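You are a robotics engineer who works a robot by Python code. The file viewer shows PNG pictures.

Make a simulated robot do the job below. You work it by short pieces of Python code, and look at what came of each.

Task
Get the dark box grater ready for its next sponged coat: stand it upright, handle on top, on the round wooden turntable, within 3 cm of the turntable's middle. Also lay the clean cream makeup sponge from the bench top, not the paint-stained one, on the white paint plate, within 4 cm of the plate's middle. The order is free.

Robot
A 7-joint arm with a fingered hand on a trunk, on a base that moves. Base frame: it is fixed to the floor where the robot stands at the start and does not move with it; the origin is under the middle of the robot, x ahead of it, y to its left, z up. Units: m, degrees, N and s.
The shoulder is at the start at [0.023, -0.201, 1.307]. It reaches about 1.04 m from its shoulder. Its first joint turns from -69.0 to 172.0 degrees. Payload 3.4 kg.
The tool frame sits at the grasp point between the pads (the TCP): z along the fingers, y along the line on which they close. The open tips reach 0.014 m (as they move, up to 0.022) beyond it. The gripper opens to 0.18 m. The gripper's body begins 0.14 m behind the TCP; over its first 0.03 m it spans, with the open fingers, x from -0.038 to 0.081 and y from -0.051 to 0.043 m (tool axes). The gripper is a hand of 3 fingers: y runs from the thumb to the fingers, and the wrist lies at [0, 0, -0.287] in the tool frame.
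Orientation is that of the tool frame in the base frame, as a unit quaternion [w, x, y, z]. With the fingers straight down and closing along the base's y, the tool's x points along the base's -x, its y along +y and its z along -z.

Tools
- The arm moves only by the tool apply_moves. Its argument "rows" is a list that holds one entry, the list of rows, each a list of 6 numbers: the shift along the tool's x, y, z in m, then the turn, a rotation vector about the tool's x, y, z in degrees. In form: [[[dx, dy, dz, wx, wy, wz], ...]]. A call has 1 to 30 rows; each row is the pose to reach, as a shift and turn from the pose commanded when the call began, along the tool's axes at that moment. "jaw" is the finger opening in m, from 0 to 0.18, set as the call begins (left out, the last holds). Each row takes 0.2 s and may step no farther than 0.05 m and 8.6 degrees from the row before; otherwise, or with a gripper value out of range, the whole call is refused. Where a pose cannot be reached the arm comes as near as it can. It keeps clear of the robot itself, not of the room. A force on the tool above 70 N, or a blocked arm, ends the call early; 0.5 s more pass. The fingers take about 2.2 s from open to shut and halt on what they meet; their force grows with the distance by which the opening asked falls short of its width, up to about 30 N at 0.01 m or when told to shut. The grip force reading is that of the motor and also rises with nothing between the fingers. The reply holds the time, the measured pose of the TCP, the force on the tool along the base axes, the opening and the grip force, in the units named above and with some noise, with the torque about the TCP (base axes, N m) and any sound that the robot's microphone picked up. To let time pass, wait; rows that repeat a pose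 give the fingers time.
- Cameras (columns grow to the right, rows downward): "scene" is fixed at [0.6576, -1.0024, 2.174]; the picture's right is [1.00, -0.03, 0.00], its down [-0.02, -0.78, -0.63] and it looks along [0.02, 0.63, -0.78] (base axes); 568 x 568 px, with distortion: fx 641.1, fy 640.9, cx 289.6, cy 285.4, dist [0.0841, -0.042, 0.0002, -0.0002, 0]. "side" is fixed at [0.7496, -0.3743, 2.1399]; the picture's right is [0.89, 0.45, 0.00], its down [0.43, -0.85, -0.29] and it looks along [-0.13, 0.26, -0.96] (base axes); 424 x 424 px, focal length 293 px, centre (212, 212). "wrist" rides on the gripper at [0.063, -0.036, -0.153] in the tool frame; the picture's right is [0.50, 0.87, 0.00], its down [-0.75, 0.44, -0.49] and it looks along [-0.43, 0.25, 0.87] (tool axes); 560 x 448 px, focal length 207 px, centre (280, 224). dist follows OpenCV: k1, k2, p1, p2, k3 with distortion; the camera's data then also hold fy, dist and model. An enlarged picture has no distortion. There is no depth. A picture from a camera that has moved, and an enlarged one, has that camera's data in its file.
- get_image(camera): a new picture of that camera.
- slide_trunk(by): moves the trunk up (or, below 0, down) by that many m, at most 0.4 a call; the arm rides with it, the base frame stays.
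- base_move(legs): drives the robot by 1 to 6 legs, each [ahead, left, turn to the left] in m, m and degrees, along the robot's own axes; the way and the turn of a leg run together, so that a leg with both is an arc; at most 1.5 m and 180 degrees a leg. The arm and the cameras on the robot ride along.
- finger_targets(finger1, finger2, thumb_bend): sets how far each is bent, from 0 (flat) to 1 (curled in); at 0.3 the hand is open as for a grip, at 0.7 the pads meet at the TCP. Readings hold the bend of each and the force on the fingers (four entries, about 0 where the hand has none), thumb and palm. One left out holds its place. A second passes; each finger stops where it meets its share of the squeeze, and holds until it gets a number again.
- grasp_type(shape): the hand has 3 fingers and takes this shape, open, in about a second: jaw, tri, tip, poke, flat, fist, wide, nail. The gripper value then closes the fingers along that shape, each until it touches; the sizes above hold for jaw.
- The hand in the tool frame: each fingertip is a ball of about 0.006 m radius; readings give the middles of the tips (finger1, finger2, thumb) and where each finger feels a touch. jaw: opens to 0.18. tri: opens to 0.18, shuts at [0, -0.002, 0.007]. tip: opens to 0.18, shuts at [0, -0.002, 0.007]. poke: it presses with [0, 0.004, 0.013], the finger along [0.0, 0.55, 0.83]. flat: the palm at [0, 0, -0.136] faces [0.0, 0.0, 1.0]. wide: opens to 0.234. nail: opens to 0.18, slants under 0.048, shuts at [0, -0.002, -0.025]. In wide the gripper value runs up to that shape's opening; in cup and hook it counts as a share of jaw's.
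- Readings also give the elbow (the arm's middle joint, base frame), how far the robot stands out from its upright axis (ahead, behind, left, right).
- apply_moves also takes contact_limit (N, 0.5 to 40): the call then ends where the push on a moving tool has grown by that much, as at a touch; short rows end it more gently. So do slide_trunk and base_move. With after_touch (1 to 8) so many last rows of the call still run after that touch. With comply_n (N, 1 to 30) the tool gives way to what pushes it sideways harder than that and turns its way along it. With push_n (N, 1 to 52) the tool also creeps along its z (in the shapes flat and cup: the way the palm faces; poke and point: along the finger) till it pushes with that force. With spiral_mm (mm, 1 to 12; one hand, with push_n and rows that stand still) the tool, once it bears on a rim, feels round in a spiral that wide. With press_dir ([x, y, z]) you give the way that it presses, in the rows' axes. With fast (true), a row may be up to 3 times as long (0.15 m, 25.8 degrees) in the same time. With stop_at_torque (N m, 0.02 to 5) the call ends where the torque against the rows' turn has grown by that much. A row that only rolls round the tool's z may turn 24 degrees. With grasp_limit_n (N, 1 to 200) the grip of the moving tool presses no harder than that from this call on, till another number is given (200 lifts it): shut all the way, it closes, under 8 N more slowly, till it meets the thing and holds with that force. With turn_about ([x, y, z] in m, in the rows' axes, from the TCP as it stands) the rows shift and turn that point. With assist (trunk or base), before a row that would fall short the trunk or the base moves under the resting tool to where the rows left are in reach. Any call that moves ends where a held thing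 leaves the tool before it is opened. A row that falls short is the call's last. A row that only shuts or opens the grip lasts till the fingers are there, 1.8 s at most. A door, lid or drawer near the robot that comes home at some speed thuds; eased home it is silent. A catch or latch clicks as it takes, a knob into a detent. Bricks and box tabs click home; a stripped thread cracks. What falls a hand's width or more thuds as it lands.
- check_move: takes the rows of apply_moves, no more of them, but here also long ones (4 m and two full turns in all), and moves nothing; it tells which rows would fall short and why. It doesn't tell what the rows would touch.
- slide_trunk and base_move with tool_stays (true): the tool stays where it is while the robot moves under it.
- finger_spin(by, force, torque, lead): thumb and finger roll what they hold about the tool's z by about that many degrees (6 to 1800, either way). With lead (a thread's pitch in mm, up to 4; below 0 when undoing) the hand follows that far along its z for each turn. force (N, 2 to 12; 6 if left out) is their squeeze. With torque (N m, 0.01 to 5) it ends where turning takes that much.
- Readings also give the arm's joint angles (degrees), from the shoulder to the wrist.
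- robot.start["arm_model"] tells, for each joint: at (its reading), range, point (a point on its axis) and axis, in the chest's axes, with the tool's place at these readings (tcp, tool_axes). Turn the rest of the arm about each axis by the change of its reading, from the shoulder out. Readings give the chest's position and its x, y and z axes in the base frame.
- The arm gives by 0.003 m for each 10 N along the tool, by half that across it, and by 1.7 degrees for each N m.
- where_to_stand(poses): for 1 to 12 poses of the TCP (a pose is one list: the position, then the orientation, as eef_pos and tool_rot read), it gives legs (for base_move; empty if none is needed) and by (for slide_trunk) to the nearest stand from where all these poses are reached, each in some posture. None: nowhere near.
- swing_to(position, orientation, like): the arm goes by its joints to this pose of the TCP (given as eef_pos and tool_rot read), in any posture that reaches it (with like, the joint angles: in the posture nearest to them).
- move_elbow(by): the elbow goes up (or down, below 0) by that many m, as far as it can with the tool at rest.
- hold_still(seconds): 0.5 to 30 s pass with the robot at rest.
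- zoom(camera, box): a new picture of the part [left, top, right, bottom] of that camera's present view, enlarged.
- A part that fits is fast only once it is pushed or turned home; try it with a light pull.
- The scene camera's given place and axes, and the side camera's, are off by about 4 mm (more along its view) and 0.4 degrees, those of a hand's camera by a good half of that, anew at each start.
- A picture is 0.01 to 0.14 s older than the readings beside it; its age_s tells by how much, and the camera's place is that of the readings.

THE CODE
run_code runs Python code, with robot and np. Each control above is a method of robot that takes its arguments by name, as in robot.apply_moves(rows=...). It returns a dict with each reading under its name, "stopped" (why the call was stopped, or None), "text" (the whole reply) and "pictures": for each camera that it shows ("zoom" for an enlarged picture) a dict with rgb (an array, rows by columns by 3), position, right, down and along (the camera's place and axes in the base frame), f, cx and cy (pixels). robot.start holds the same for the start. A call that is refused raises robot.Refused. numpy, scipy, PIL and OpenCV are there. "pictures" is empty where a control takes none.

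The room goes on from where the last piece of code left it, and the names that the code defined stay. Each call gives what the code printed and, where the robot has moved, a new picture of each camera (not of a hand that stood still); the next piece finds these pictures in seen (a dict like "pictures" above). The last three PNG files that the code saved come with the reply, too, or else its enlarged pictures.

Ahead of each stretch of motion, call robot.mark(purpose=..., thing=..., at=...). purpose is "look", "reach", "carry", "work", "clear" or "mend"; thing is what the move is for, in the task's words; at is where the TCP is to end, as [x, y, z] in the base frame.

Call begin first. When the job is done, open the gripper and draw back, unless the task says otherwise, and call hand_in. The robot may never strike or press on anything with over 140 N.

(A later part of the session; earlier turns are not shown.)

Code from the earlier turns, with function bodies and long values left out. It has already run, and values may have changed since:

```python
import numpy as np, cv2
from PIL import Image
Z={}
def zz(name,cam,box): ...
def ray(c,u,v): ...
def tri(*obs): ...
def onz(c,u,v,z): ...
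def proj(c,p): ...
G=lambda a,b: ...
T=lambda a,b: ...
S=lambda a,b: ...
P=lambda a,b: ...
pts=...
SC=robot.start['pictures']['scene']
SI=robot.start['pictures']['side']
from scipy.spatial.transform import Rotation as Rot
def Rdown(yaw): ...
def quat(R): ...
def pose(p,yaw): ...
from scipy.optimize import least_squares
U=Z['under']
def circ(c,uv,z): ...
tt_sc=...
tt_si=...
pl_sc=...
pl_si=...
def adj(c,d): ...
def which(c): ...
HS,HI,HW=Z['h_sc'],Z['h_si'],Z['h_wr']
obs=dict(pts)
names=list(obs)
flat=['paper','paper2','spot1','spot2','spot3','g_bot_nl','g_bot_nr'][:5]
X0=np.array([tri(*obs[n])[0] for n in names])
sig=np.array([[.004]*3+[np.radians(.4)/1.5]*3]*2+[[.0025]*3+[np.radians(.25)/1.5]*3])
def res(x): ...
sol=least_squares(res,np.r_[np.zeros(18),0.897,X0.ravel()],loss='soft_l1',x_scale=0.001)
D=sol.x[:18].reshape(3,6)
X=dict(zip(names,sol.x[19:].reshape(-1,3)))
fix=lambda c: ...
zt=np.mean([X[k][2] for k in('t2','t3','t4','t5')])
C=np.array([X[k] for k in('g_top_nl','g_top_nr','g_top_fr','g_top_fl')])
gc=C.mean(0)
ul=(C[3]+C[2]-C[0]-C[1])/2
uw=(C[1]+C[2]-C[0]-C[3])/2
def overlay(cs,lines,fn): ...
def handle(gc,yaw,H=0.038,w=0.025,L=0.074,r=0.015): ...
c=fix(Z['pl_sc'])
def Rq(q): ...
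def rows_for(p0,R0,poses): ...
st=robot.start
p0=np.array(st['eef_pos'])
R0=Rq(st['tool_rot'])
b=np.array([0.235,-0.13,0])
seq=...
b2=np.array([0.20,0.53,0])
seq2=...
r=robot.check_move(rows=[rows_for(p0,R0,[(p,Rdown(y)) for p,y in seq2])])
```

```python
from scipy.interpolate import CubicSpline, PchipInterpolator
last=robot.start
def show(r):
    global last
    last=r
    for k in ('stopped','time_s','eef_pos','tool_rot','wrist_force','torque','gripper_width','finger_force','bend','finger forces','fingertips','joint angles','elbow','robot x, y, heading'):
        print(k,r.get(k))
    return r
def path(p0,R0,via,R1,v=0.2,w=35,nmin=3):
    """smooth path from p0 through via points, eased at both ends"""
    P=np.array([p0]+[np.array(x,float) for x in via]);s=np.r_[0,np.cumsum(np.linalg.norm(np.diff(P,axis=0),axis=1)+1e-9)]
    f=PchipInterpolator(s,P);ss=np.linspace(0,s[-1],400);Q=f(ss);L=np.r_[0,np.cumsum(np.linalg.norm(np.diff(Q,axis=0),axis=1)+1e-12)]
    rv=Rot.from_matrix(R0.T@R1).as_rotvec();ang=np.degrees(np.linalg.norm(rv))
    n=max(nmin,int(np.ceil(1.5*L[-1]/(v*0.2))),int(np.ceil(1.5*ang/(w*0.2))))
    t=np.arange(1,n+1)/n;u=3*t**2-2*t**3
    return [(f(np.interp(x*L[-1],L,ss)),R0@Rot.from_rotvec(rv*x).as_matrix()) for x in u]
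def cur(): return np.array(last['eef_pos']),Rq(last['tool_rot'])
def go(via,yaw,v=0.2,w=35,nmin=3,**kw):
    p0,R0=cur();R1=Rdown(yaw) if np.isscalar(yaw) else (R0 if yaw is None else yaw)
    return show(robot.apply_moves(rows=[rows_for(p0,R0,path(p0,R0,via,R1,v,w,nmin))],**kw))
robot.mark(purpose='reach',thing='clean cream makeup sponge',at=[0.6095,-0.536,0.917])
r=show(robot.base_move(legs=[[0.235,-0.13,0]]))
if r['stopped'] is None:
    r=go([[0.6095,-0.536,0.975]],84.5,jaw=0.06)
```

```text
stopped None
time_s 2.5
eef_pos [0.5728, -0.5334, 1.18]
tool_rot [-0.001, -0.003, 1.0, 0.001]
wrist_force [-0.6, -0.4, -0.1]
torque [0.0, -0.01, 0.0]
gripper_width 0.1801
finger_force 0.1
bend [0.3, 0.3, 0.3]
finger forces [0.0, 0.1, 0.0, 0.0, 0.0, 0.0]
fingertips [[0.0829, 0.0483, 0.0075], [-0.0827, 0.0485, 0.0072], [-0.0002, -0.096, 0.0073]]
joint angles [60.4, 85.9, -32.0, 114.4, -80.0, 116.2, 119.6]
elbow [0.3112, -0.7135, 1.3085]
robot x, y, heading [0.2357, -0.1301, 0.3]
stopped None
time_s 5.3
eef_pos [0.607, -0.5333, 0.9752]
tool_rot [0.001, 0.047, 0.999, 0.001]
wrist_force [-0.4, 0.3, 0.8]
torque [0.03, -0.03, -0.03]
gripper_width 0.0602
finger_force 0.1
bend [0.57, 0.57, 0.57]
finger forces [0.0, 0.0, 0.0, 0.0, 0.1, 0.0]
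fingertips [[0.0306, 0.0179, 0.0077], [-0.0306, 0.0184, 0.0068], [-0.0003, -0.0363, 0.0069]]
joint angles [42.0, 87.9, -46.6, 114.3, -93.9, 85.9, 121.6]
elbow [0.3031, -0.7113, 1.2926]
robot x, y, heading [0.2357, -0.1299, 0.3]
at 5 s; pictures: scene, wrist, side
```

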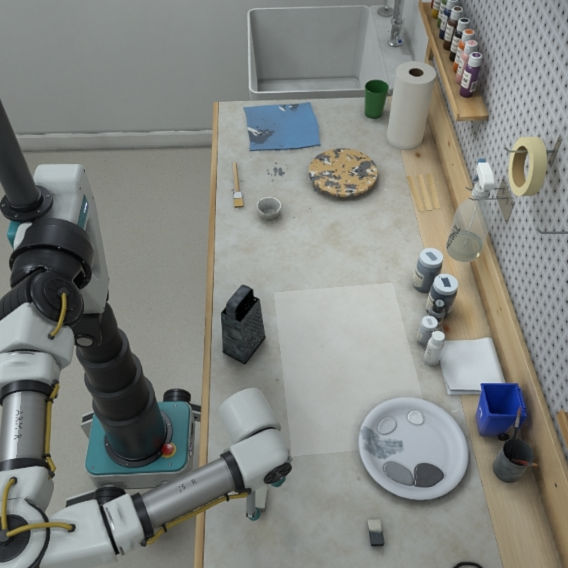

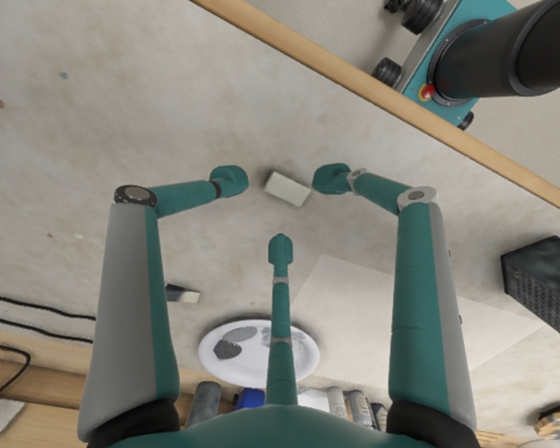

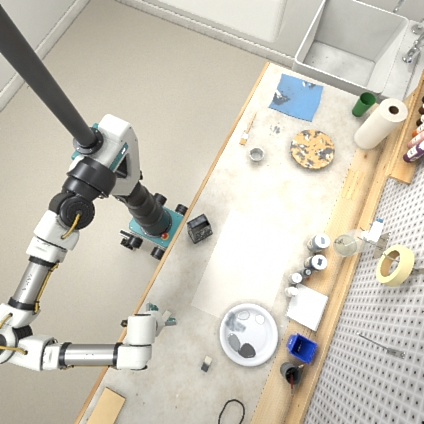

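```python
c=zz('sp_wr2','wrist',[245,155,330,223]);print({k:v for k,v in c.items() if k!='rgb'})
for k in ('s_fl','s_fr','s_nl','s_nr','s_nl_b'): print(k,proj(c,X[k]),proj(fix(c),X[k]))
c2=zz('fing','wrist',[195,140,375,284])
c3=zz('fing_sc','scene',[225,465,295,535])
```

```text
{'position': array([ 0.5405, -0.5638,  1.1294]), 'right': array([-0.4165,  0.9091,  0.0006]), 'down': array([0.7905, 0.3619, 0.4942]), 'along': array([ 0.4491,  0.2063, -0.8693]), 'f': 1360.8, 'cx': 230.6, 'cy': 454.6, 'age_s': 0.033}
s_fl [448.5003 236.5041] [442.8497 229.0255]
s_fr [373.1457 345.4597] [367.4541 338.413 ]
s_nl [202.7159 119.3368] [196.334  110.9482]
s_nr [131.6416 240.8477] [125.2138 233.1253]
s_nl_b [206.1197  95.6671] [199.8469  87.5214]
at 5 s; pictures: 033_zoom.png, 034_zoom.png, 035_zoom.png
```

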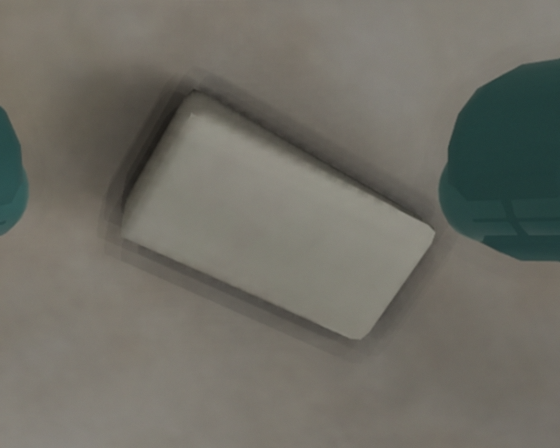

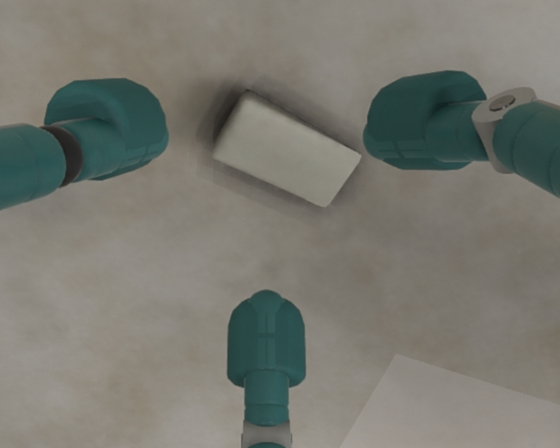

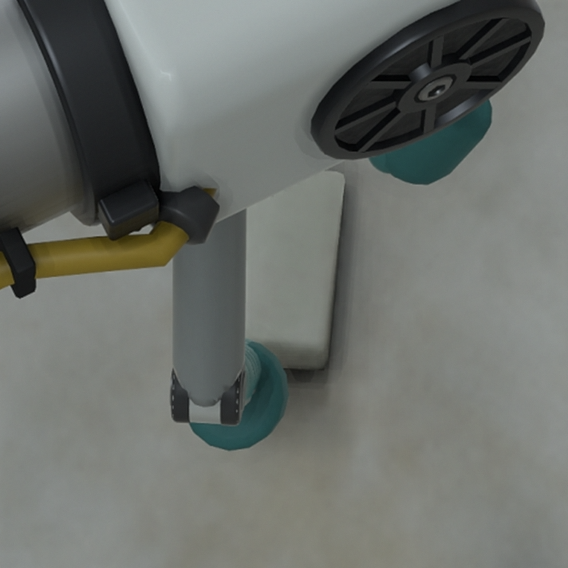

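```python
c=Z['sp_wr2']
fl,fr,nl,nr,nlb=onz(c,436,234,0.9035),onz(c,361,341,0.9035),onz(c,190,112,0.917),onz(c,122,236,0.917),onz(c,194,89,0.902)
print(fl,fr,nl,nr,nlb)
ax=((fl+fr)-(nl+nr))[:2]/2;print(np.linalg.norm(ax),np.degrees(np.arctan2(ax[1],ax[0])));ax/=np.linalg.norm(ax)
g=(nl+nr)[:2]/2+ax*0.008;print(g)
yaw=np.degrees(np.arctan2(ax[1],ax[0]))
p0,R0=cur()
zs=list(np.linspace(p0[2],0.9205,13)[1:])+list(np.arange(0.9185,0.9115,-0.001))
poses=[]
for i,z in enumerate(zs):
    a=min(1,(i+1)/6);poses.append((np.r_[p0[:2]+(g-p0[:2])*a,z],Rdown(yaw)))
robot.mark(purpose='reach',thing='clean cream makeup sponge',at=[float(g[0]),float(g[1]),0.916])
r=show(robot.apply_moves(rows=[rows_for(p0,R0,poses)],jaw=0.05,contact_limit=2.5))
zz('sp_wr3','wrist',[215,140,345,244]);
```

```text
[ 0.6019 -0.496   0.9035] [ 0.6256 -0.4985  0.9035] [ 0.5966 -0.545   0.917 ] [ 0.6201 -0.5469  0.917 ] [ 0.5968 -0.5446  0.902 ]
0.048971766297674094 83.61050535858966
[ 0.6092 -0.538 ]
stopped stopped in row 20: the force on the tool changed by as much as was asked; the commanded pose now lies on the row's line, as far along as the tool got
time_s 9.8
eef_pos [0.6107, -0.5384, 0.9144]
tool_rot [0.001, 0.058, 0.998, -0.002]
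wrist_force [-0.2, 0.5, 0.9]
torque [0.02, -0.05, -0.01]
gripper_width 0.0505
finger_force 0.0
bend [0.59, 0.59, 0.59]
finger forces [0.1, 0.8, 0.1, 0.0, 0.0, 0.1]
fingertips [[0.0276, 0.0165, 0.007], [-0.0268, 0.0161, 0.0076], [0.0001, -0.0311, 0.0077]]
joint angles [37.3, 86.0, -50.0, 111.6, -98.5, 79.1, 122.1]
elbow [0.3091, -0.7096, 1.2829]
robot x, y, heading [0.2357, -0.1299, 0.3]
at 10 s; pictures: scene, wrist, side, 037_zoom.png
```

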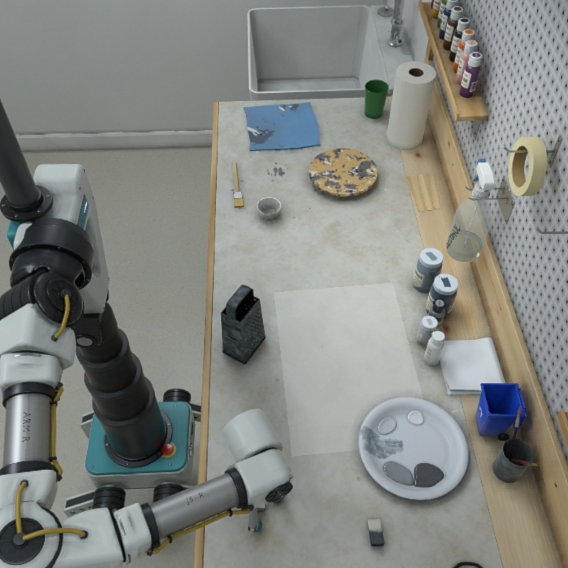

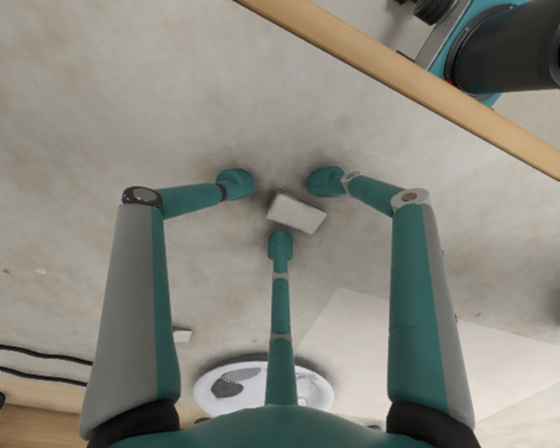

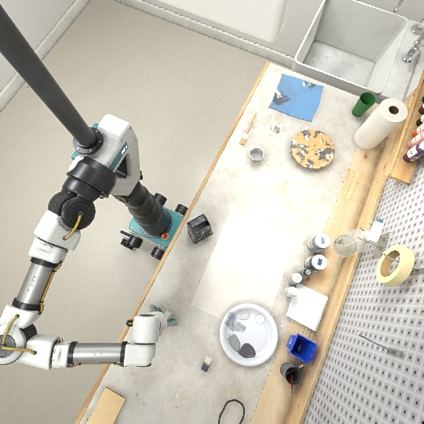

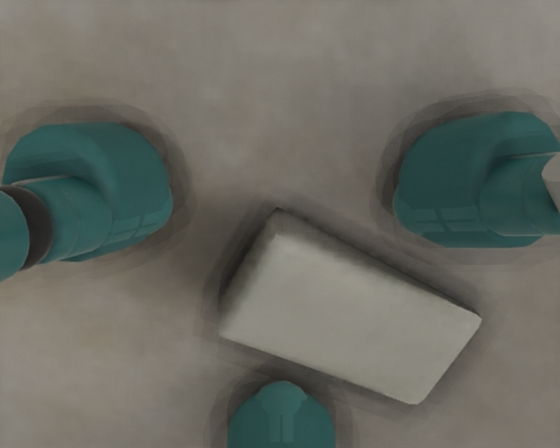

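```python
p0,R0=cur()
tgt=np.array([0.6097,-0.5384,0.9153])
r=show(robot.apply_moves(rows=[rows_for(p0,R0,[(tgt,R0)]*6)],jaw=0.0,grasp_limit_n=5))
print(r['text'])
zz('sp_wr4','wrist',[215,140,345,244]);
```

```text
stopped None
time_s 11.6
eef_pos [0.6083, -0.5388, 0.9159]
tool_rot [0.0, 0.058, 0.998, -0.002]
wrist_force [0.5, -1.1, -0.2]
torque [0.0, 0.01, -0.01]
gripper_width 0.0099
finger_force 0.1
bend [0.67, 0.67, 0.68]
finger forces [0.1, 0.0, 0.1, 0.0, 0.1, 0.0]
fingertips [[0.012, 0.0062, 0.008], [-0.0123, 0.0054, 0.0075], [0.0001, -0.0114, 0.0083]]
joint angles [37.3, 86.2, -50.0, 111.8, -98.4, 79.1, 122.1]
elbow [0.3062, -0.7101, 1.2801]
robot x, y, heading [0.2357, -0.1299, 0.3]
time_s: 11.6
eef_pos: [0.6083, -0.5388, 0.9159]
tool_rot: [0.0, 0.058, 0.998, -0.002]
wrist_force: [0.5, -1.1, -0.2]
mean force: [0.44, 0.0, -0.04]
torque: [0.0, 0.01, -0.01]
gripper_width: 0.0099
finger_force: 0.1
shape: jaw
bend: [0.67, 0.67, 0.68]
finger forces: [0.1, 0.0, 0.1, 0.0, 0.1, 0.0]
fingertips: [[0.012, 0.0062, 0.008], [-0.0123, 0.0054, 0.0075], [0.0001, -0.0114, 0.0083]]
joint angles: [37.3, 86.2, -50.0, 111.8, -98.4, 79.1, 122.1]
elbow: [0.3062, -0.7101, 1.2801]
joints allow a turn about the tool's z of: [50.0, -290.0]
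trunk travel left (down, up): [-0.413, 0.129]
robot x, y, heading: [0.2357, -0.1299, 0.3]
stands out: [0.448, 0.281, 0.258, 0.661]
chest position: [0.2417, -0.1365, 1.3057]
chest axes: [[0.9999, 0.0053, -0.0127], [-0.0052, 1.0, 0.0059], [0.0127, -0.0058, 0.9999]]
at 12 s; pictures: scene, wrist, side, 040_zoom.png
```

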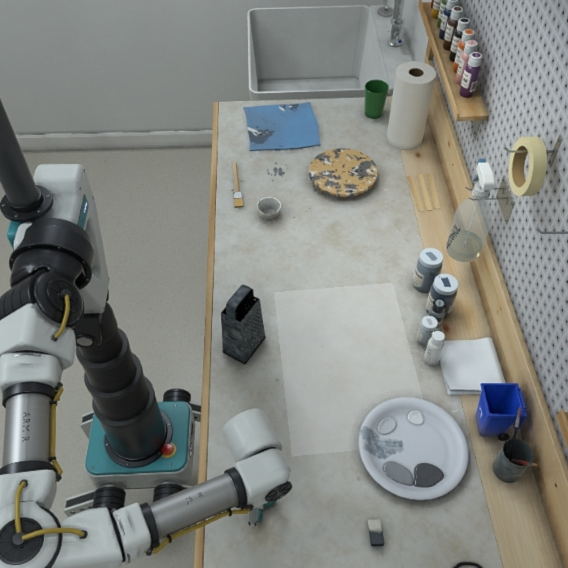

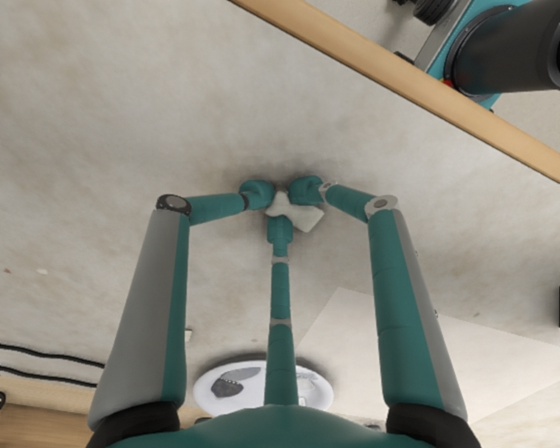

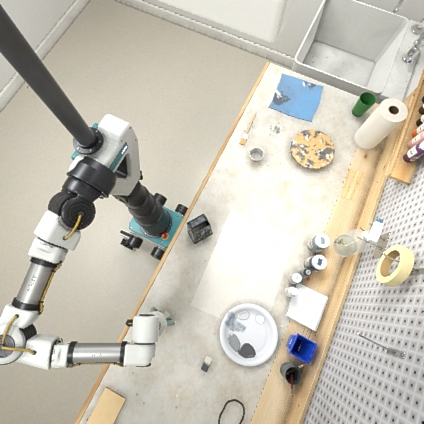

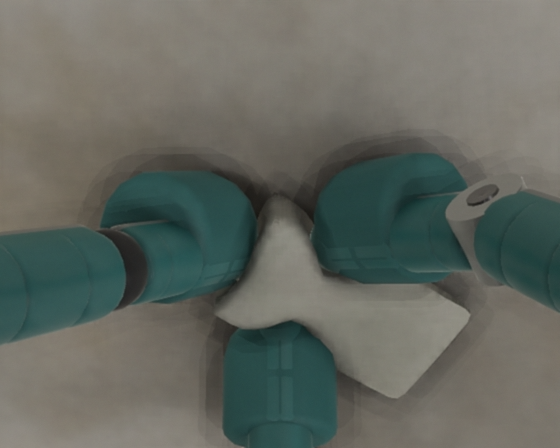

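```python
robot.mark(purpose='carry',thing='clean cream makeup sponge',at=[0.941,-0.431,0.92])
p0,R0=cur()
r=go([p0+[0,0,0.025],p0+[0.02,0.007,0.055]],None,v=0.12)
zz('sp_wr5','wrist',[215,140,345,244]);zz('sp_sc5','scene',[220,450,310,540]);
```

```text
stopped None
time_s 12.9
eef_pos [0.6288, -0.5318, 0.9707]
tool_rot [0.0, 0.058, 0.998, -0.002]
wrist_force [-0.5, 0.1, -0.2]
torque [-0.01, 0.04, 0.0]
gripper_width 0.0028
finger_force 4.9
bend [0.68, 0.68, 0.7]
finger forces [0.0, 0.1, 0.0, 0.1, 0.0, 0.0]
fingertips [[0.0085, 0.0058, 0.0077], [-0.0088, 0.0055, 0.0079], [-0.0002, -0.006, 0.0075]]
joint angles [42.6, 83.3, -45.3, 111.0, -96.3, 89.0, 122.4]
elbow [0.3243, -0.7067, 1.2735]
robot x, y, heading [0.2356, -0.1299, 0.3]
at 13 s; pictures: scene, wrist, side, 043_zoom.png, 044_zoom.png
```

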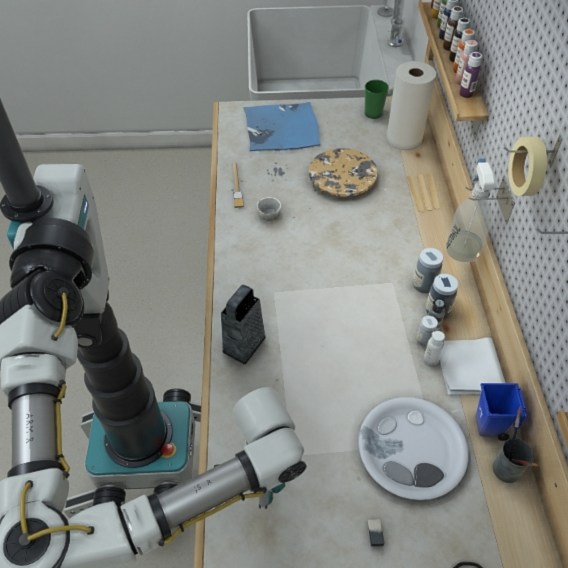

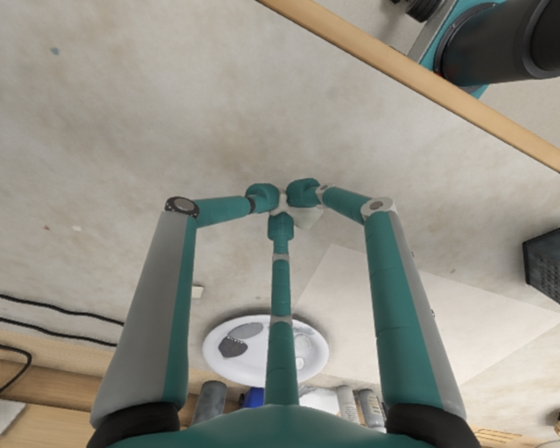

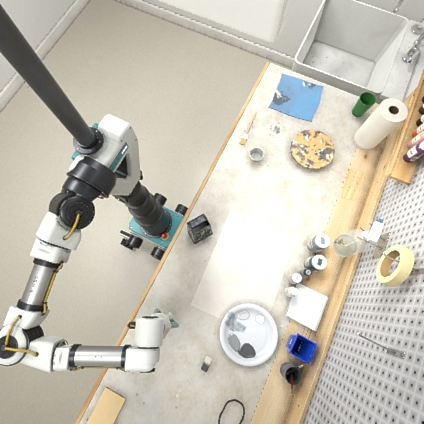

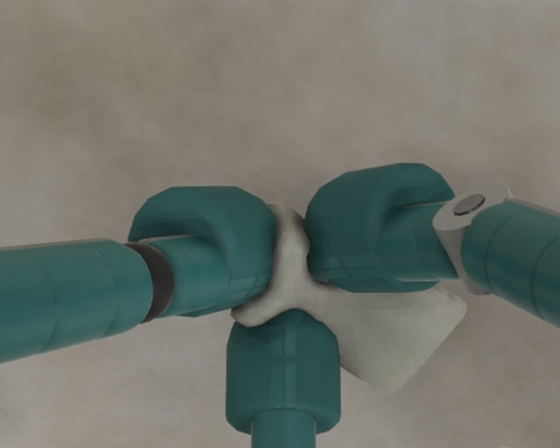

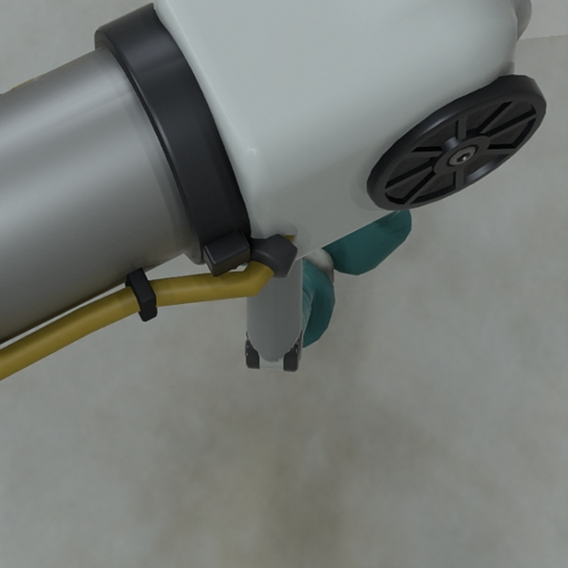

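```python
ob={'spray':tri((SC,464,245),(SI,345,245))[0],'spraytop':tri((SC,484,172),(SI,377,228))[0],'tape':tri((SC,528,166),(SI,395,267))[0],'bin':tri((SC,481,385),(SI,294,334))[0],'jar':tri((SC,517,451),(SI,292,374))[0],'towel':tri((SC,416,72),(SI,393,110))[0],'cup':tri((SC,377,86),(SI,367,99))[0],'bottle':tri((SC,431,257),(SI,322,241))[0]}
for k,v in ob.items(): print(k,v)
tgt=np.array([0.941,-0.431,0.935])
dmin=min(np.linalg.norm(v[:2]-tgt[:2]) for v in ob.values());print(dmin)
if dmin>0.15:
    r=go([[0.78,-0.482,0.99],[0.925,-0.436,0.972],tgt],None,v=0.22)
    zz('sp_wr6','wrist',[170,110,400,294]);
```

```text
spray [1.1105 0.0354 1.0266]
spraytop [1.1119 0.0537 1.2399]
tape [ 1.1276 -0.0911  1.3801]
bin [ 1.0627 -0.3472  1.0247]
jar [ 1.1159 -0.4709  0.9838]
towel [1.0658 0.6091 1.1249]
cup [0.9836 0.7397 0.9939]
bottle [1.0318 0.0175 1.0058]
0.14774878770006275
at 13 s; pictures: none, as the robot has not moved
```

```python
r=go([[0.78,-0.482,0.99],[0.925,-0.436,0.972],tgt],None,v=0.22)
zz('sp_wr6','wrist',[170,110,400,294]);zz('pl_sc6','scene',[345,385,485,525]);
```

```text
stopped None
time_s 15.8
eef_pos [0.9418, -0.4295, 0.936]
tool_rot [-0.002, 0.056, 0.998, -0.002]
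wrist_force [0.3, 0.0, 0.2]
torque [0.01, -0.01, -0.05]
gripper_width 0.0028
finger_force 5.6
bend [0.68, 0.68, 0.7]
finger forces [0.1, 0.0, 0.1, 0.1, 0.0, 0.0]
fingertips [[0.0085, 0.0058, 0.0077], [-0.0088, 0.0055, 0.0079], [-0.0002, -0.006, 0.0075]]
joint angles [70.8, 30.9, -52.5, 44.6, -121.5, 95.5, 103.2]
elbow [0.5894, -0.5045, 1.2118]
robot x, y, heading [0.2357, -0.13, 0.3]
at 16 s; pictures: scene, wrist, side, 047_zoom.png, 048_zoom.png
```

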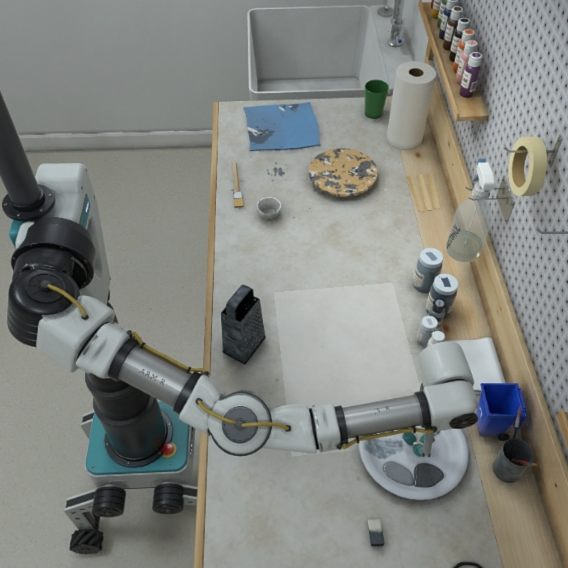

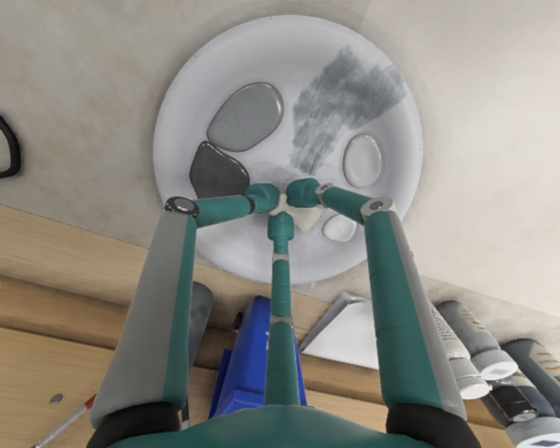

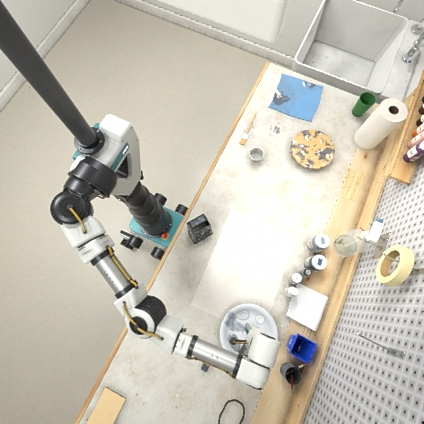

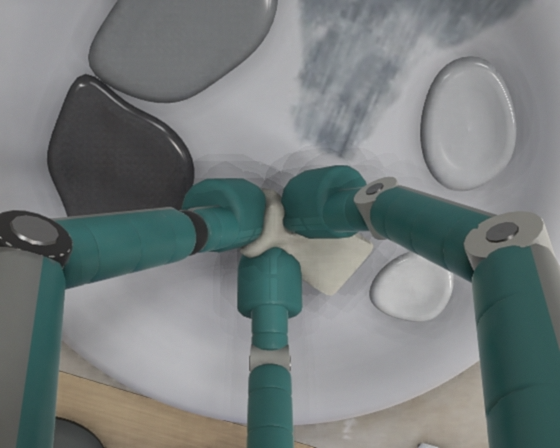

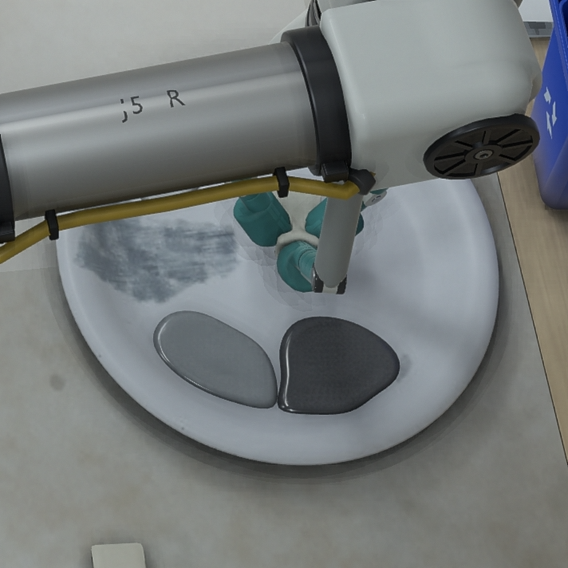

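```python
c=Z['sp_wr6']
for n,(a,b,w) in {'white':((288,135),(276,125),(412,286)),'lg':((173,168),(206,107),(468,123)),'corner':((281,409),(183,265),(86,75)),'smear':((238,228),(217,157),(343,158))}.items():
    print(n,tri((fix(Z['pl_sc']),*a),(fix(Z['pl_si']),*b),(c,*w)),tri((fix(Z['pl_sc']),*a),(c,*w)))
```

```text
white (array([ 0.9492, -0.3579,  0.9039]), [0.0023, 0.0003, 0.0025]) (array([ 0.9476, -0.3608,  0.9094]), [0.0024, 0.0024])
lg (array([ 0.8844, -0.3734,  0.9007]), [0.0024, 0.0005, 0.0028]) (array([ 0.8817, -0.3852,  0.9253]), [0.002, 0.002])
corner (array([ 0.9218, -0.5058,  0.9062]), [0.0004, 0.0015, 0.0012]) (array([ 0.9211, -0.5066,  0.9075]), [0.0001, 0.0001])
smear (array([ 0.913 , -0.4095,  0.9032]), [0.0023, 0.0019, 0.0033]) (array([ 0.9087, -0.4188,  0.9273]), [0.001, 0.001])
at 16 s; pictures: none, as the robot has not moved
```

```python
p0,R0=cur()
poses=[(np.array([0.941,-0.4305,z]),R0) for z in (0.932,0.928,0.925,0.923,0.9215,0.9205,0.920)]
r=show(robot.apply_moves(rows=[rows_for(p0,R0,poses)],contact_limit=2.5))
robot.mark(purpose='clear',thing='clean cream makeup sponge',at=[0.935,-0.428,0.98])
p0,R0=cur()
r=show(robot.apply_moves(rows=[[[0,0,0,0,0,0]]*2],jaw=0.04))
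zz('sp_wr7','wrist',[170,110,400,294]);
```

```text
stopped None
time_s 17.8
eef_pos [0.9402, -0.4311, 0.9191]
tool_rot [-0.001, 0.056, 0.998, -0.002]
wrist_force [-0.3, -0.2, 1.4]
torque [0.03, 0.05, 0.01]
gripper_width 0.0028
finger_force 5.1
bend [0.68, 0.68, 0.7]
finger forces [0.0, 0.0, 0.0, 0.0, 0.0, 0.0]
fingertips [[0.0085, 0.0058, 0.0077], [-0.0088, 0.0055, 0.0079], [-0.0002, -0.006, 0.0075]]
joint angles [69.5, 31.0, -52.7, 44.4, -121.5, 94.0, 103.1]
elbow [0.5867, -0.5034, 1.2012]
robot x, y, heading [0.2357, -0.1299, 0.3]
stopped None
time_s 19.0
eef_pos [0.9406, -0.4309, 0.9186]
tool_rot [-0.001, 0.056, 0.998, -0.002]
wrist_force [0.5, 0.6, -0.6]
torque [0.0, -0.01, -0.03]
gripper_width 0.0414
finger_force 0.1
bend [0.61, 0.61, 0.61]
finger forces [0.1, 0.0, 0.1, 0.0, 0.0, 0.0]
fingertips [[0.0228, 0.0125, 0.0069], [-0.0228, 0.014, 0.0073], [0.0007, -0.0273, 0.0068]]
joint angles [69.5, 30.9, -52.7, 44.3, -121.6, 93.9, 103.0]
elbow [0.5857, -0.5039, 1.2031]
robot x, y, heading [0.2357, -0.1299, 0.3]
at 19 s; pictures: scene, wrist, side, 052_zoom.png
```

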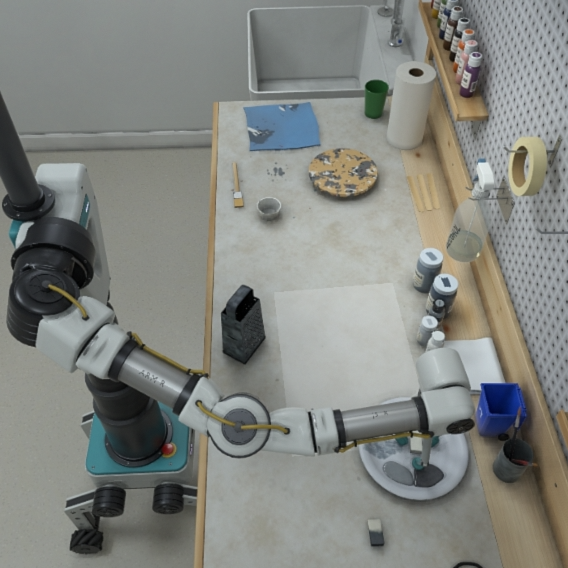

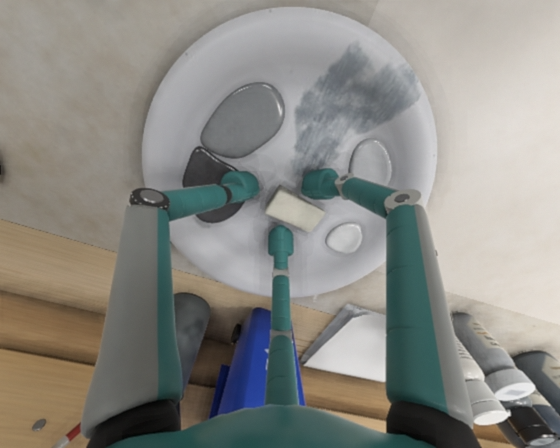

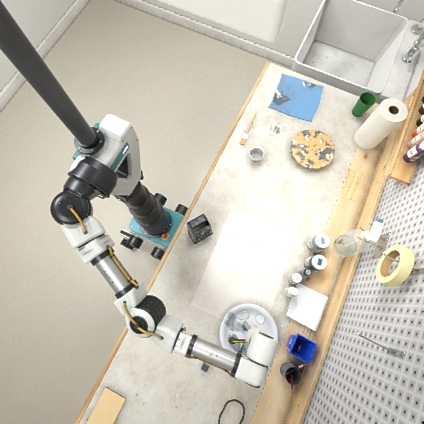

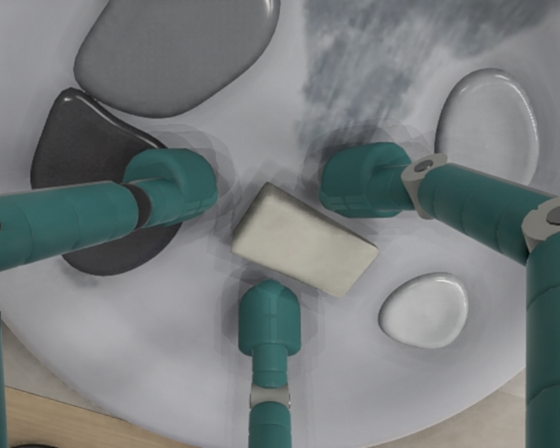

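```python
gyaw=146.5
ty=Rdown(gyaw)[:,1]
gpos=np.array([0.574,-0.152,0])+0.007*ty
p0,R0=cur()
pre=np.array([gpos[0],gpos[1],1.135])
full=path(p0,R0,[[0.80,-0.345,1.10]],R0)  # only for checking reach
A1=[(p0+[0,0,dz],R0) for dz in (0.006,0.02,0.04)]
pa=A1[-1][0]
A2=path(pa,R0,[[0.90,-0.405,1.04],[0.76,-0.29,1.14],[0.62,-0.185,1.16],pre],Rdown(gyaw),v=0.25)
chk=robot.check_move(rows=[rows_for(p0,R0,A1+A2)]);print(chk['text'],len(A2))
if 'every row is in reach' in chk['text']:
    r=show(robot.apply_moves(rows=[rows_for(p0,R0,A1)]))
    robot.mark(purpose='reach',thing='dark box grater',at=[float(gpos[0]),float(gpos[1]),1.084])
    r=go([[0.90,-0.405,1.04],[0.76,-0.29,1.14],[0.62,-0.185,1.16],pre],gyaw,v=0.25,jaw=0.07)
    zz('gr_wr2','wrist',[190,110,390,270]);zz('pl_sc8','scene',[345,385,485,525]);zz('pl_si8','side',[195,290,295,390])
```

```text
every row is in reach
fingertips at the last pose, as now bent (base frame): [[0.545, -0.16, 1.127], [0.57, -0.121, 1.127], [0.591, -0.163, 1.127]] 17
stopped None
time_s 20.3
eef_pos [0.9422, -0.4314, 0.959]
tool_rot [-0.001, 0.056, 0.998, -0.002]
wrist_force [0.1, 0.5, -0.7]
torque [0.0, 0.03, -0.04]
gripper_width 0.0414
finger_force 0.1
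bend [0.61, 0.61, 0.61]
finger forces [0.0, 0.1, 0.1, 0.0, 0.0, 0.0]
fingertips [[0.0228, 0.0125, 0.0069], [-0.0228, 0.014, 0.0073], [0.0007, -0.0273, 0.0068]]
joint angles [72.5, 31.6, -52.7, 45.9, -120.9, 97.6, 103.8]
elbow [0.5891, -0.51, 1.2192]
robot x, y, heading [0.2357, -0.1299, 0.3]
stopped None
time_s 24.2
eef_pos [0.5669, -0.1483, 1.1346]
tool_rot [0.002, -0.472, 0.882, 0.001]
wrist_force [0.8, 0.3, 0.5]
torque [0.02, -0.01, -0.01]
gripper_width 0.0703
finger_force 0.1
bend [0.55, 0.55, 0.54]
finger forces [0.0, 0.0, 0.0, 0.0, 0.0, 0.0]
fingertips [[0.0362, 0.0195, 0.0076], [-0.0357, 0.0205, 0.0069], [0.0005, -0.0407, 0.0078]]
joint angles [100.8, 30.4, -81.5, 119.3, -75.9, 97.4, 124.5]
elbow [0.6, -0.4955, 1.3689]
robot x, y, heading [0.2357, -0.1299, 0.3]
at 24 s; pictures: scene, wrist, side, 057_zoom.png, 058_zoom.png, 059_zoom.png
```

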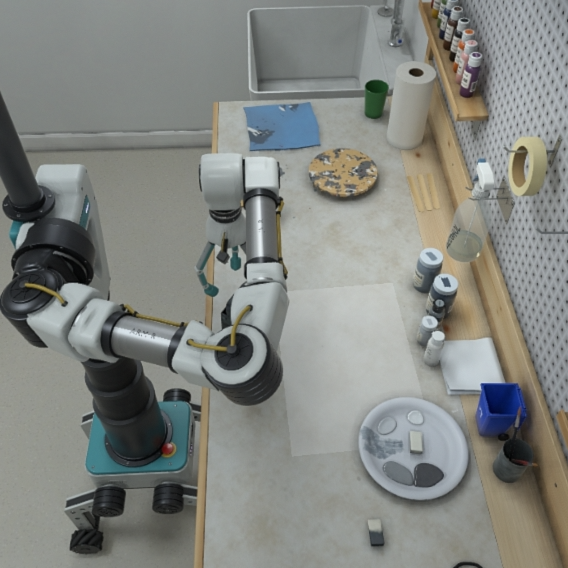

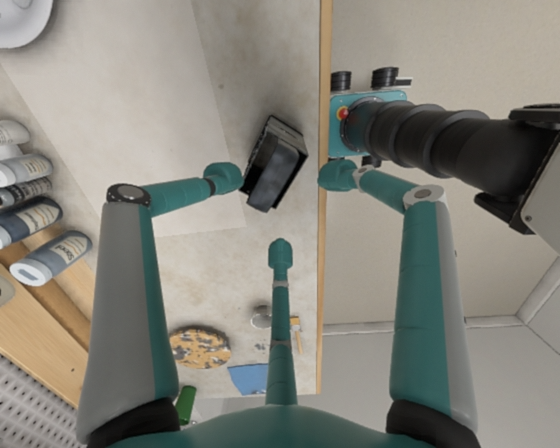

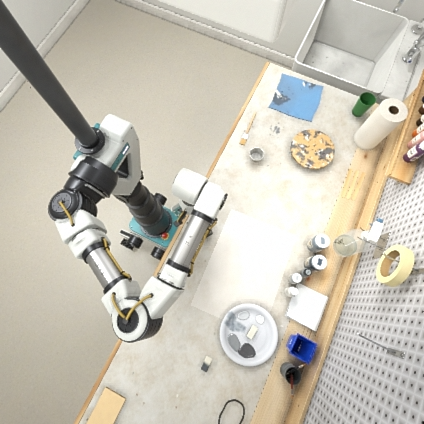

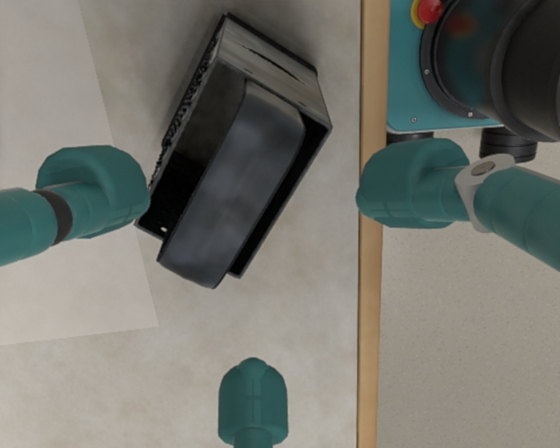

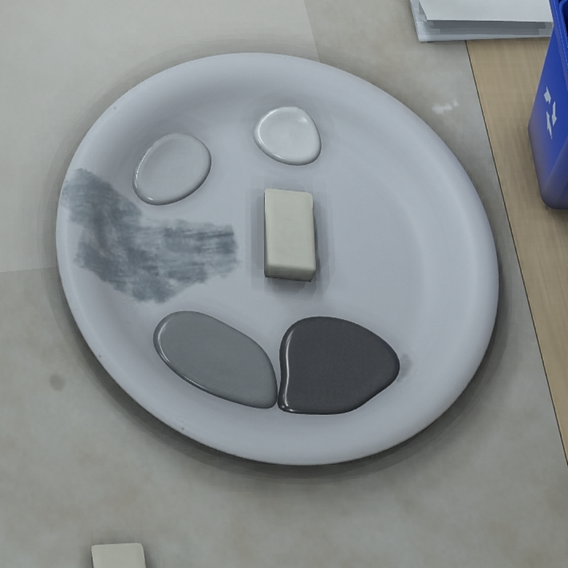

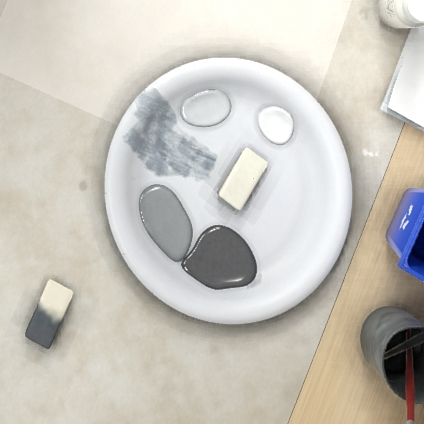

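```python
sp=tri((fix(Z['pl_sc8']),290,230),(fix(Z['pl_si8']),243,178));print('sponge',sp,np.linalg.norm(sp[0][:2]-[0.931,-0.424]))
c=Z['gr_wr2']
o2={'g_top_nl':(331,128),'g_top_nr':(216,60),'g_top_fr':(136,224),'g_top_fl':(239,278)}
CC=[]
for k,(u,v) in o2.items():
    t=tri(*[(fix(a),b,d) for a,b,d in obs[k]],(c,u,v));print(k,t,onz(c,u,v,1.053));CC.append(onz(c,u,v,1.053))
CC=np.array(CC);gc2=CC.mean(0);ul=(CC[3]+CC[2]-CC[0]-CC[1])/2;print(gc2,np.degrees(np.arctan2(ul[1],ul[0])),np.linalg.norm(ul),np.linalg.norm(CC[1]+CC[2]-CC[0]-CC[3])/2)
overlay([c],handle(gc2,56.5,H=0.037,w=0.0245,L=0.072,r=0.016)+[list(CC)+[CC[0]]],'ov.png')
```

```text
sponge (array([ 0.9397, -0.4132,  0.9114]), [0.0, 0.0]) 0.013818571830513693
g_top_nl (array([ 0.5323, -0.1711,  1.0546]), [0.001, 0.0014, 0.0012, 0.0034]) [ 0.5341 -0.1736  1.053 ]
g_top_nr (array([ 0.5753, -0.1984,  1.0546]), [0.0004, 0.0016, 0.0013, 0.003]) [ 0.5768 -0.2009  1.053 ]
g_top_fr (array([ 0.6164, -0.138 ,  1.0573]), [0.0009, 0.0018, 0.0026]) [ 0.617  -0.1393  1.053 ]
g_top_fl (array([ 0.5739, -0.1073,  1.0525]), [0.0014, 0.002, 0.0034]) [ 0.5751 -0.111   1.053 ]
[ 0.5757 -0.1562  1.053 ] 56.80420551578468 0.07427431862209936 0.05061207281899636
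at 24 s; pictures: ov.png
```

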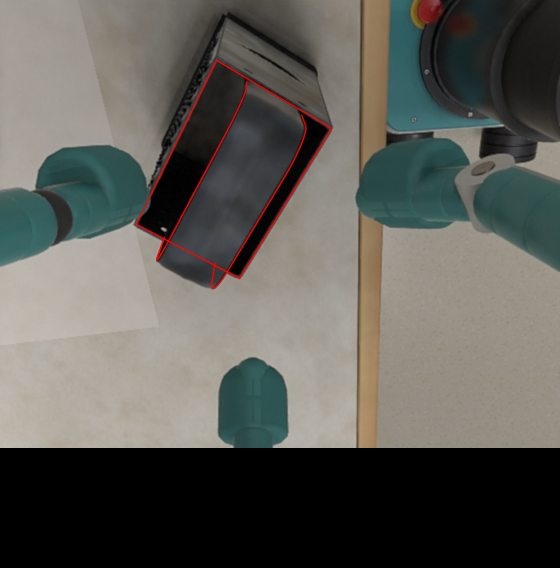

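```python
p0,R0=cur()
for t in last['fingertips']: print(proj(c,p0+R0@np.array(t)))
gcen=np.array([0.5752,-0.1542,0]);gyaw=146.7;ty=Rdown(gyaw)[:,1]
gp=gcen+0.007*ty+[0,0,1.084];print(gp)
r=go([[gp[0],gp[1],1.112],gp],gyaw,v=0.08,contact_limit=4)
c=zz('gr_wr3','wrist',[190,120,390,280])
p0,R0=cur()
tips=[p0+R0@np.array(t) for t in last['fingertips']]
overlay([c],handle(gcen+[0,0,1.052],56.7,H=0.037,w=0.0245,L=0.072,r=0.016)+[[t+0.006*(np.cos(a)*c['right']+np.sin(a)*c['down']) for a in np.linspace(0,6.29,20)] for t in tips],'ov.png')
```

```text
[372.9532 202.5817]
[250.9791 382.9432]
[129.1656 205.3979]
[ 0.5693 -0.1504  1.084 ]
stopped None
time_s 26.7
eef_pos [0.5696, -0.1507, 1.0826]
tool_rot [-0.001, -0.475, 0.88, -0.002]
wrist_force [0.2, 0.2, 0.3]
torque [-0.02, 0.0, -0.02]
gripper_width 0.0703
finger_force 0.1
bend [0.55, 0.55, 0.54]
finger forces [0.1, 0.0, 0.0, 0.1, 0.0, 0.1]
fingertips [[0.0362, 0.0195, 0.0076], [-0.0357, 0.0205, 0.0069], [0.0005, -0.0407, 0.0078]]
joint angles [96.4, 30.8, -85.0, 120.9, -81.9, 94.7, 124.1]
elbow [0.6067, -0.4944, 1.3422]
robot x, y, heading [0.2357, -0.1299, 0.3]
at 27 s; pictures: scene, wrist, side, ov.png
```

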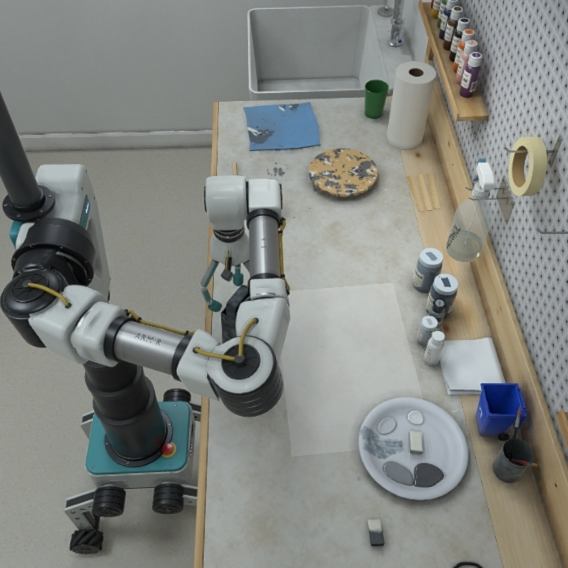

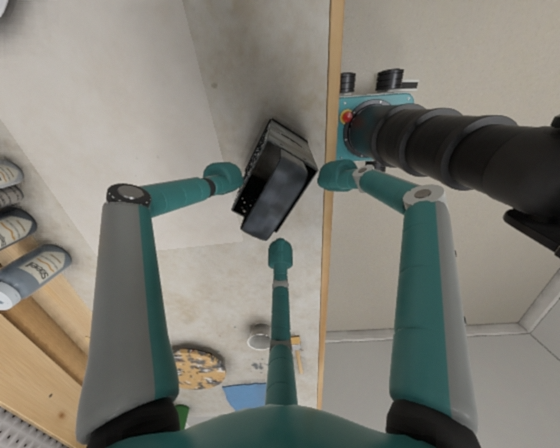

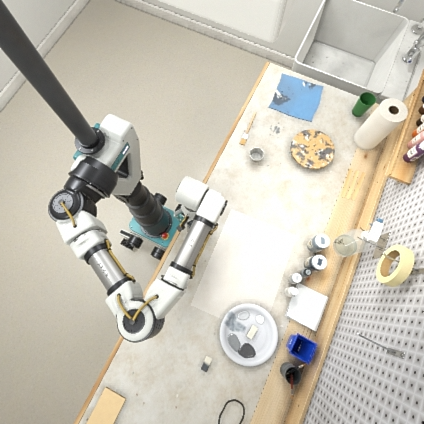

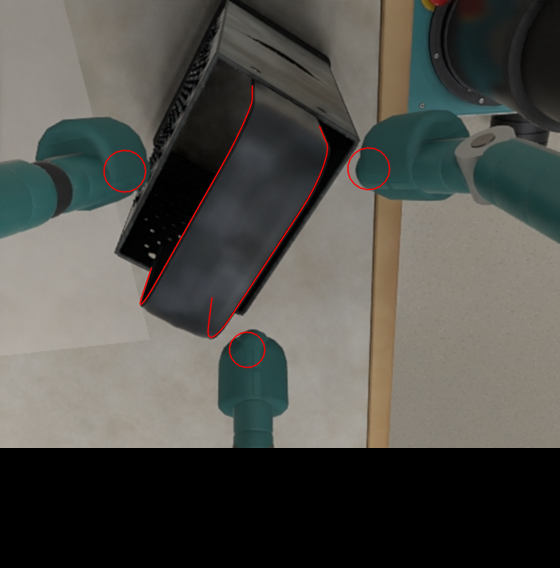

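```python
r=show(robot.apply_moves(rows=[[[0,0,0,0,0,0]]*4],jaw=0.0,grasp_limit_n=15));print(r['text'])
c=zz('gr_wr4','wrist',[190,120,390,280])
```

```text
stopped None
time_s 29.9
eef_pos [0.5697, -0.1506, 1.0823]
tool_rot [-0.001, -0.475, 0.88, -0.001]
wrist_force [0.2, 0.3, 0.2]
torque [0.01, 0.0, 0.01]
gripper_width 0.0071
finger_force 15.1
bend [0.71, 0.71, 0.67]
finger forces [0.0, 0.0, 0.0, 0.1, 0.0, 0.0]
fingertips [[0.0039, 0.0003, 0.0057], [-0.0045, -0.0001, 0.0055], [0.0, -0.0086, 0.0049]]
joint angles [96.3, 30.8, -85.0, 120.9, -81.9, 94.6, 124.1]
elbow [0.6031, -0.4997, 1.342]
robot x, y, heading [0.2357, -0.1299, 0.3]
time_s: 29.9
eef_pos: [0.5697, -0.1506, 1.0823]
tool_rot: [-0.001, -0.475, 0.88, -0.001]
wrist_force: [0.2, 0.3, 0.2]
mean force: [0.12, -0.12, 0.17]
torque: [0.01, 0.0, 0.01]
gripper_width: 0.0071
finger_force: 15.1
shape: jaw
bend: [0.71, 0.71, 0.67]
finger forces: [0.0, 0.0, 0.0, 0.1, 0.0, 0.0]
fingertips: [[0.0039, 0.0003, 0.0057], [-0.0045, -0.0001, 0.0055], [0.0, -0.0086, 0.0049]]
joint angles: [96.3, 30.8, -85.0, 120.9, -81.9, 94.6, 124.1]
elbow: [0.6031, -0.4997, 1.342]
joints allow a turn about the tool's z of: [50.0, -290.0]
trunk travel left (down, up): [-0.413, 0.129]
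robot x, y, heading: [0.2357, -0.1299, 0.3]
stands out: [0.461, 0.279, 0.258, 0.442]
chest position: [0.2426, -0.1325, 1.3037]
chest axes: [[0.9999, 0.0053, -0.015], [-0.0052, 1.0, 0.0032], [0.015, -0.0031, 0.9999]]
at 30 s; pictures: scene, wrist, side, 065_zoom.png
```

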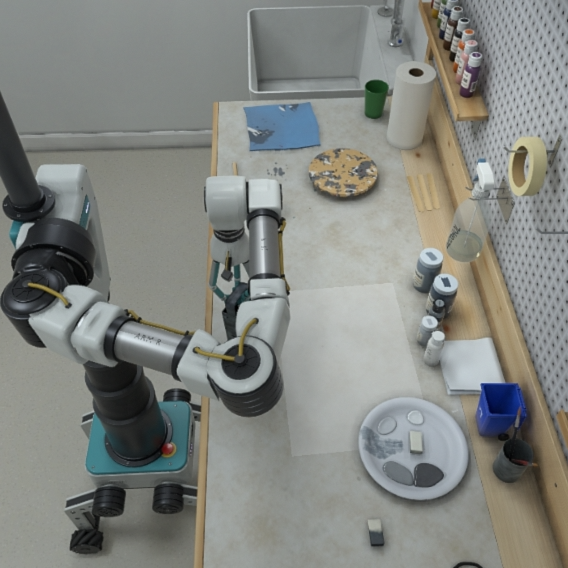

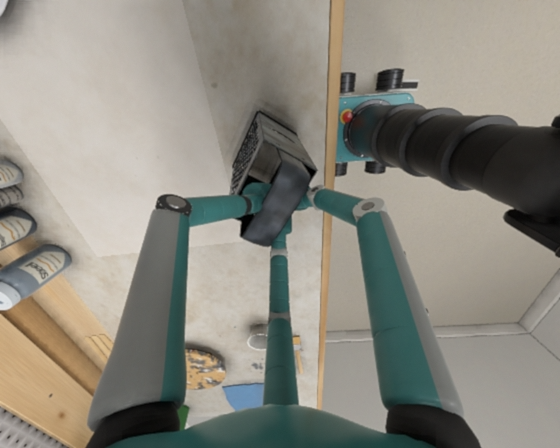

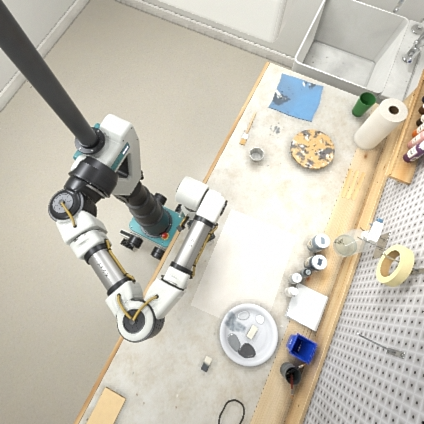

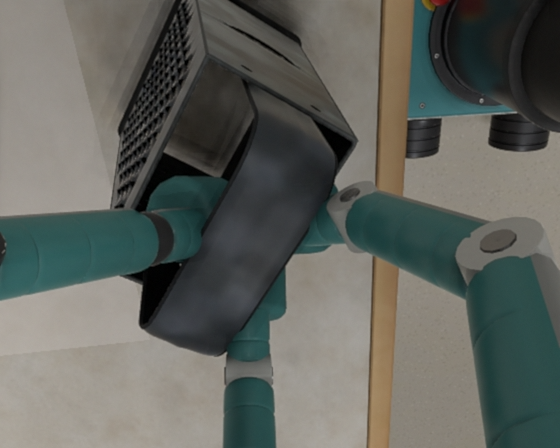

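```python
zz('g5_sc','scene',[195,255,305,365]);zz('g5_si','side',[160,185,230,255]);zz('g5_wr','wrist',[195,100,365,255]);
```

```text
at 30 s; pictures: 067_zoom.png, 068_zoom.png, 069_zoom.png
```

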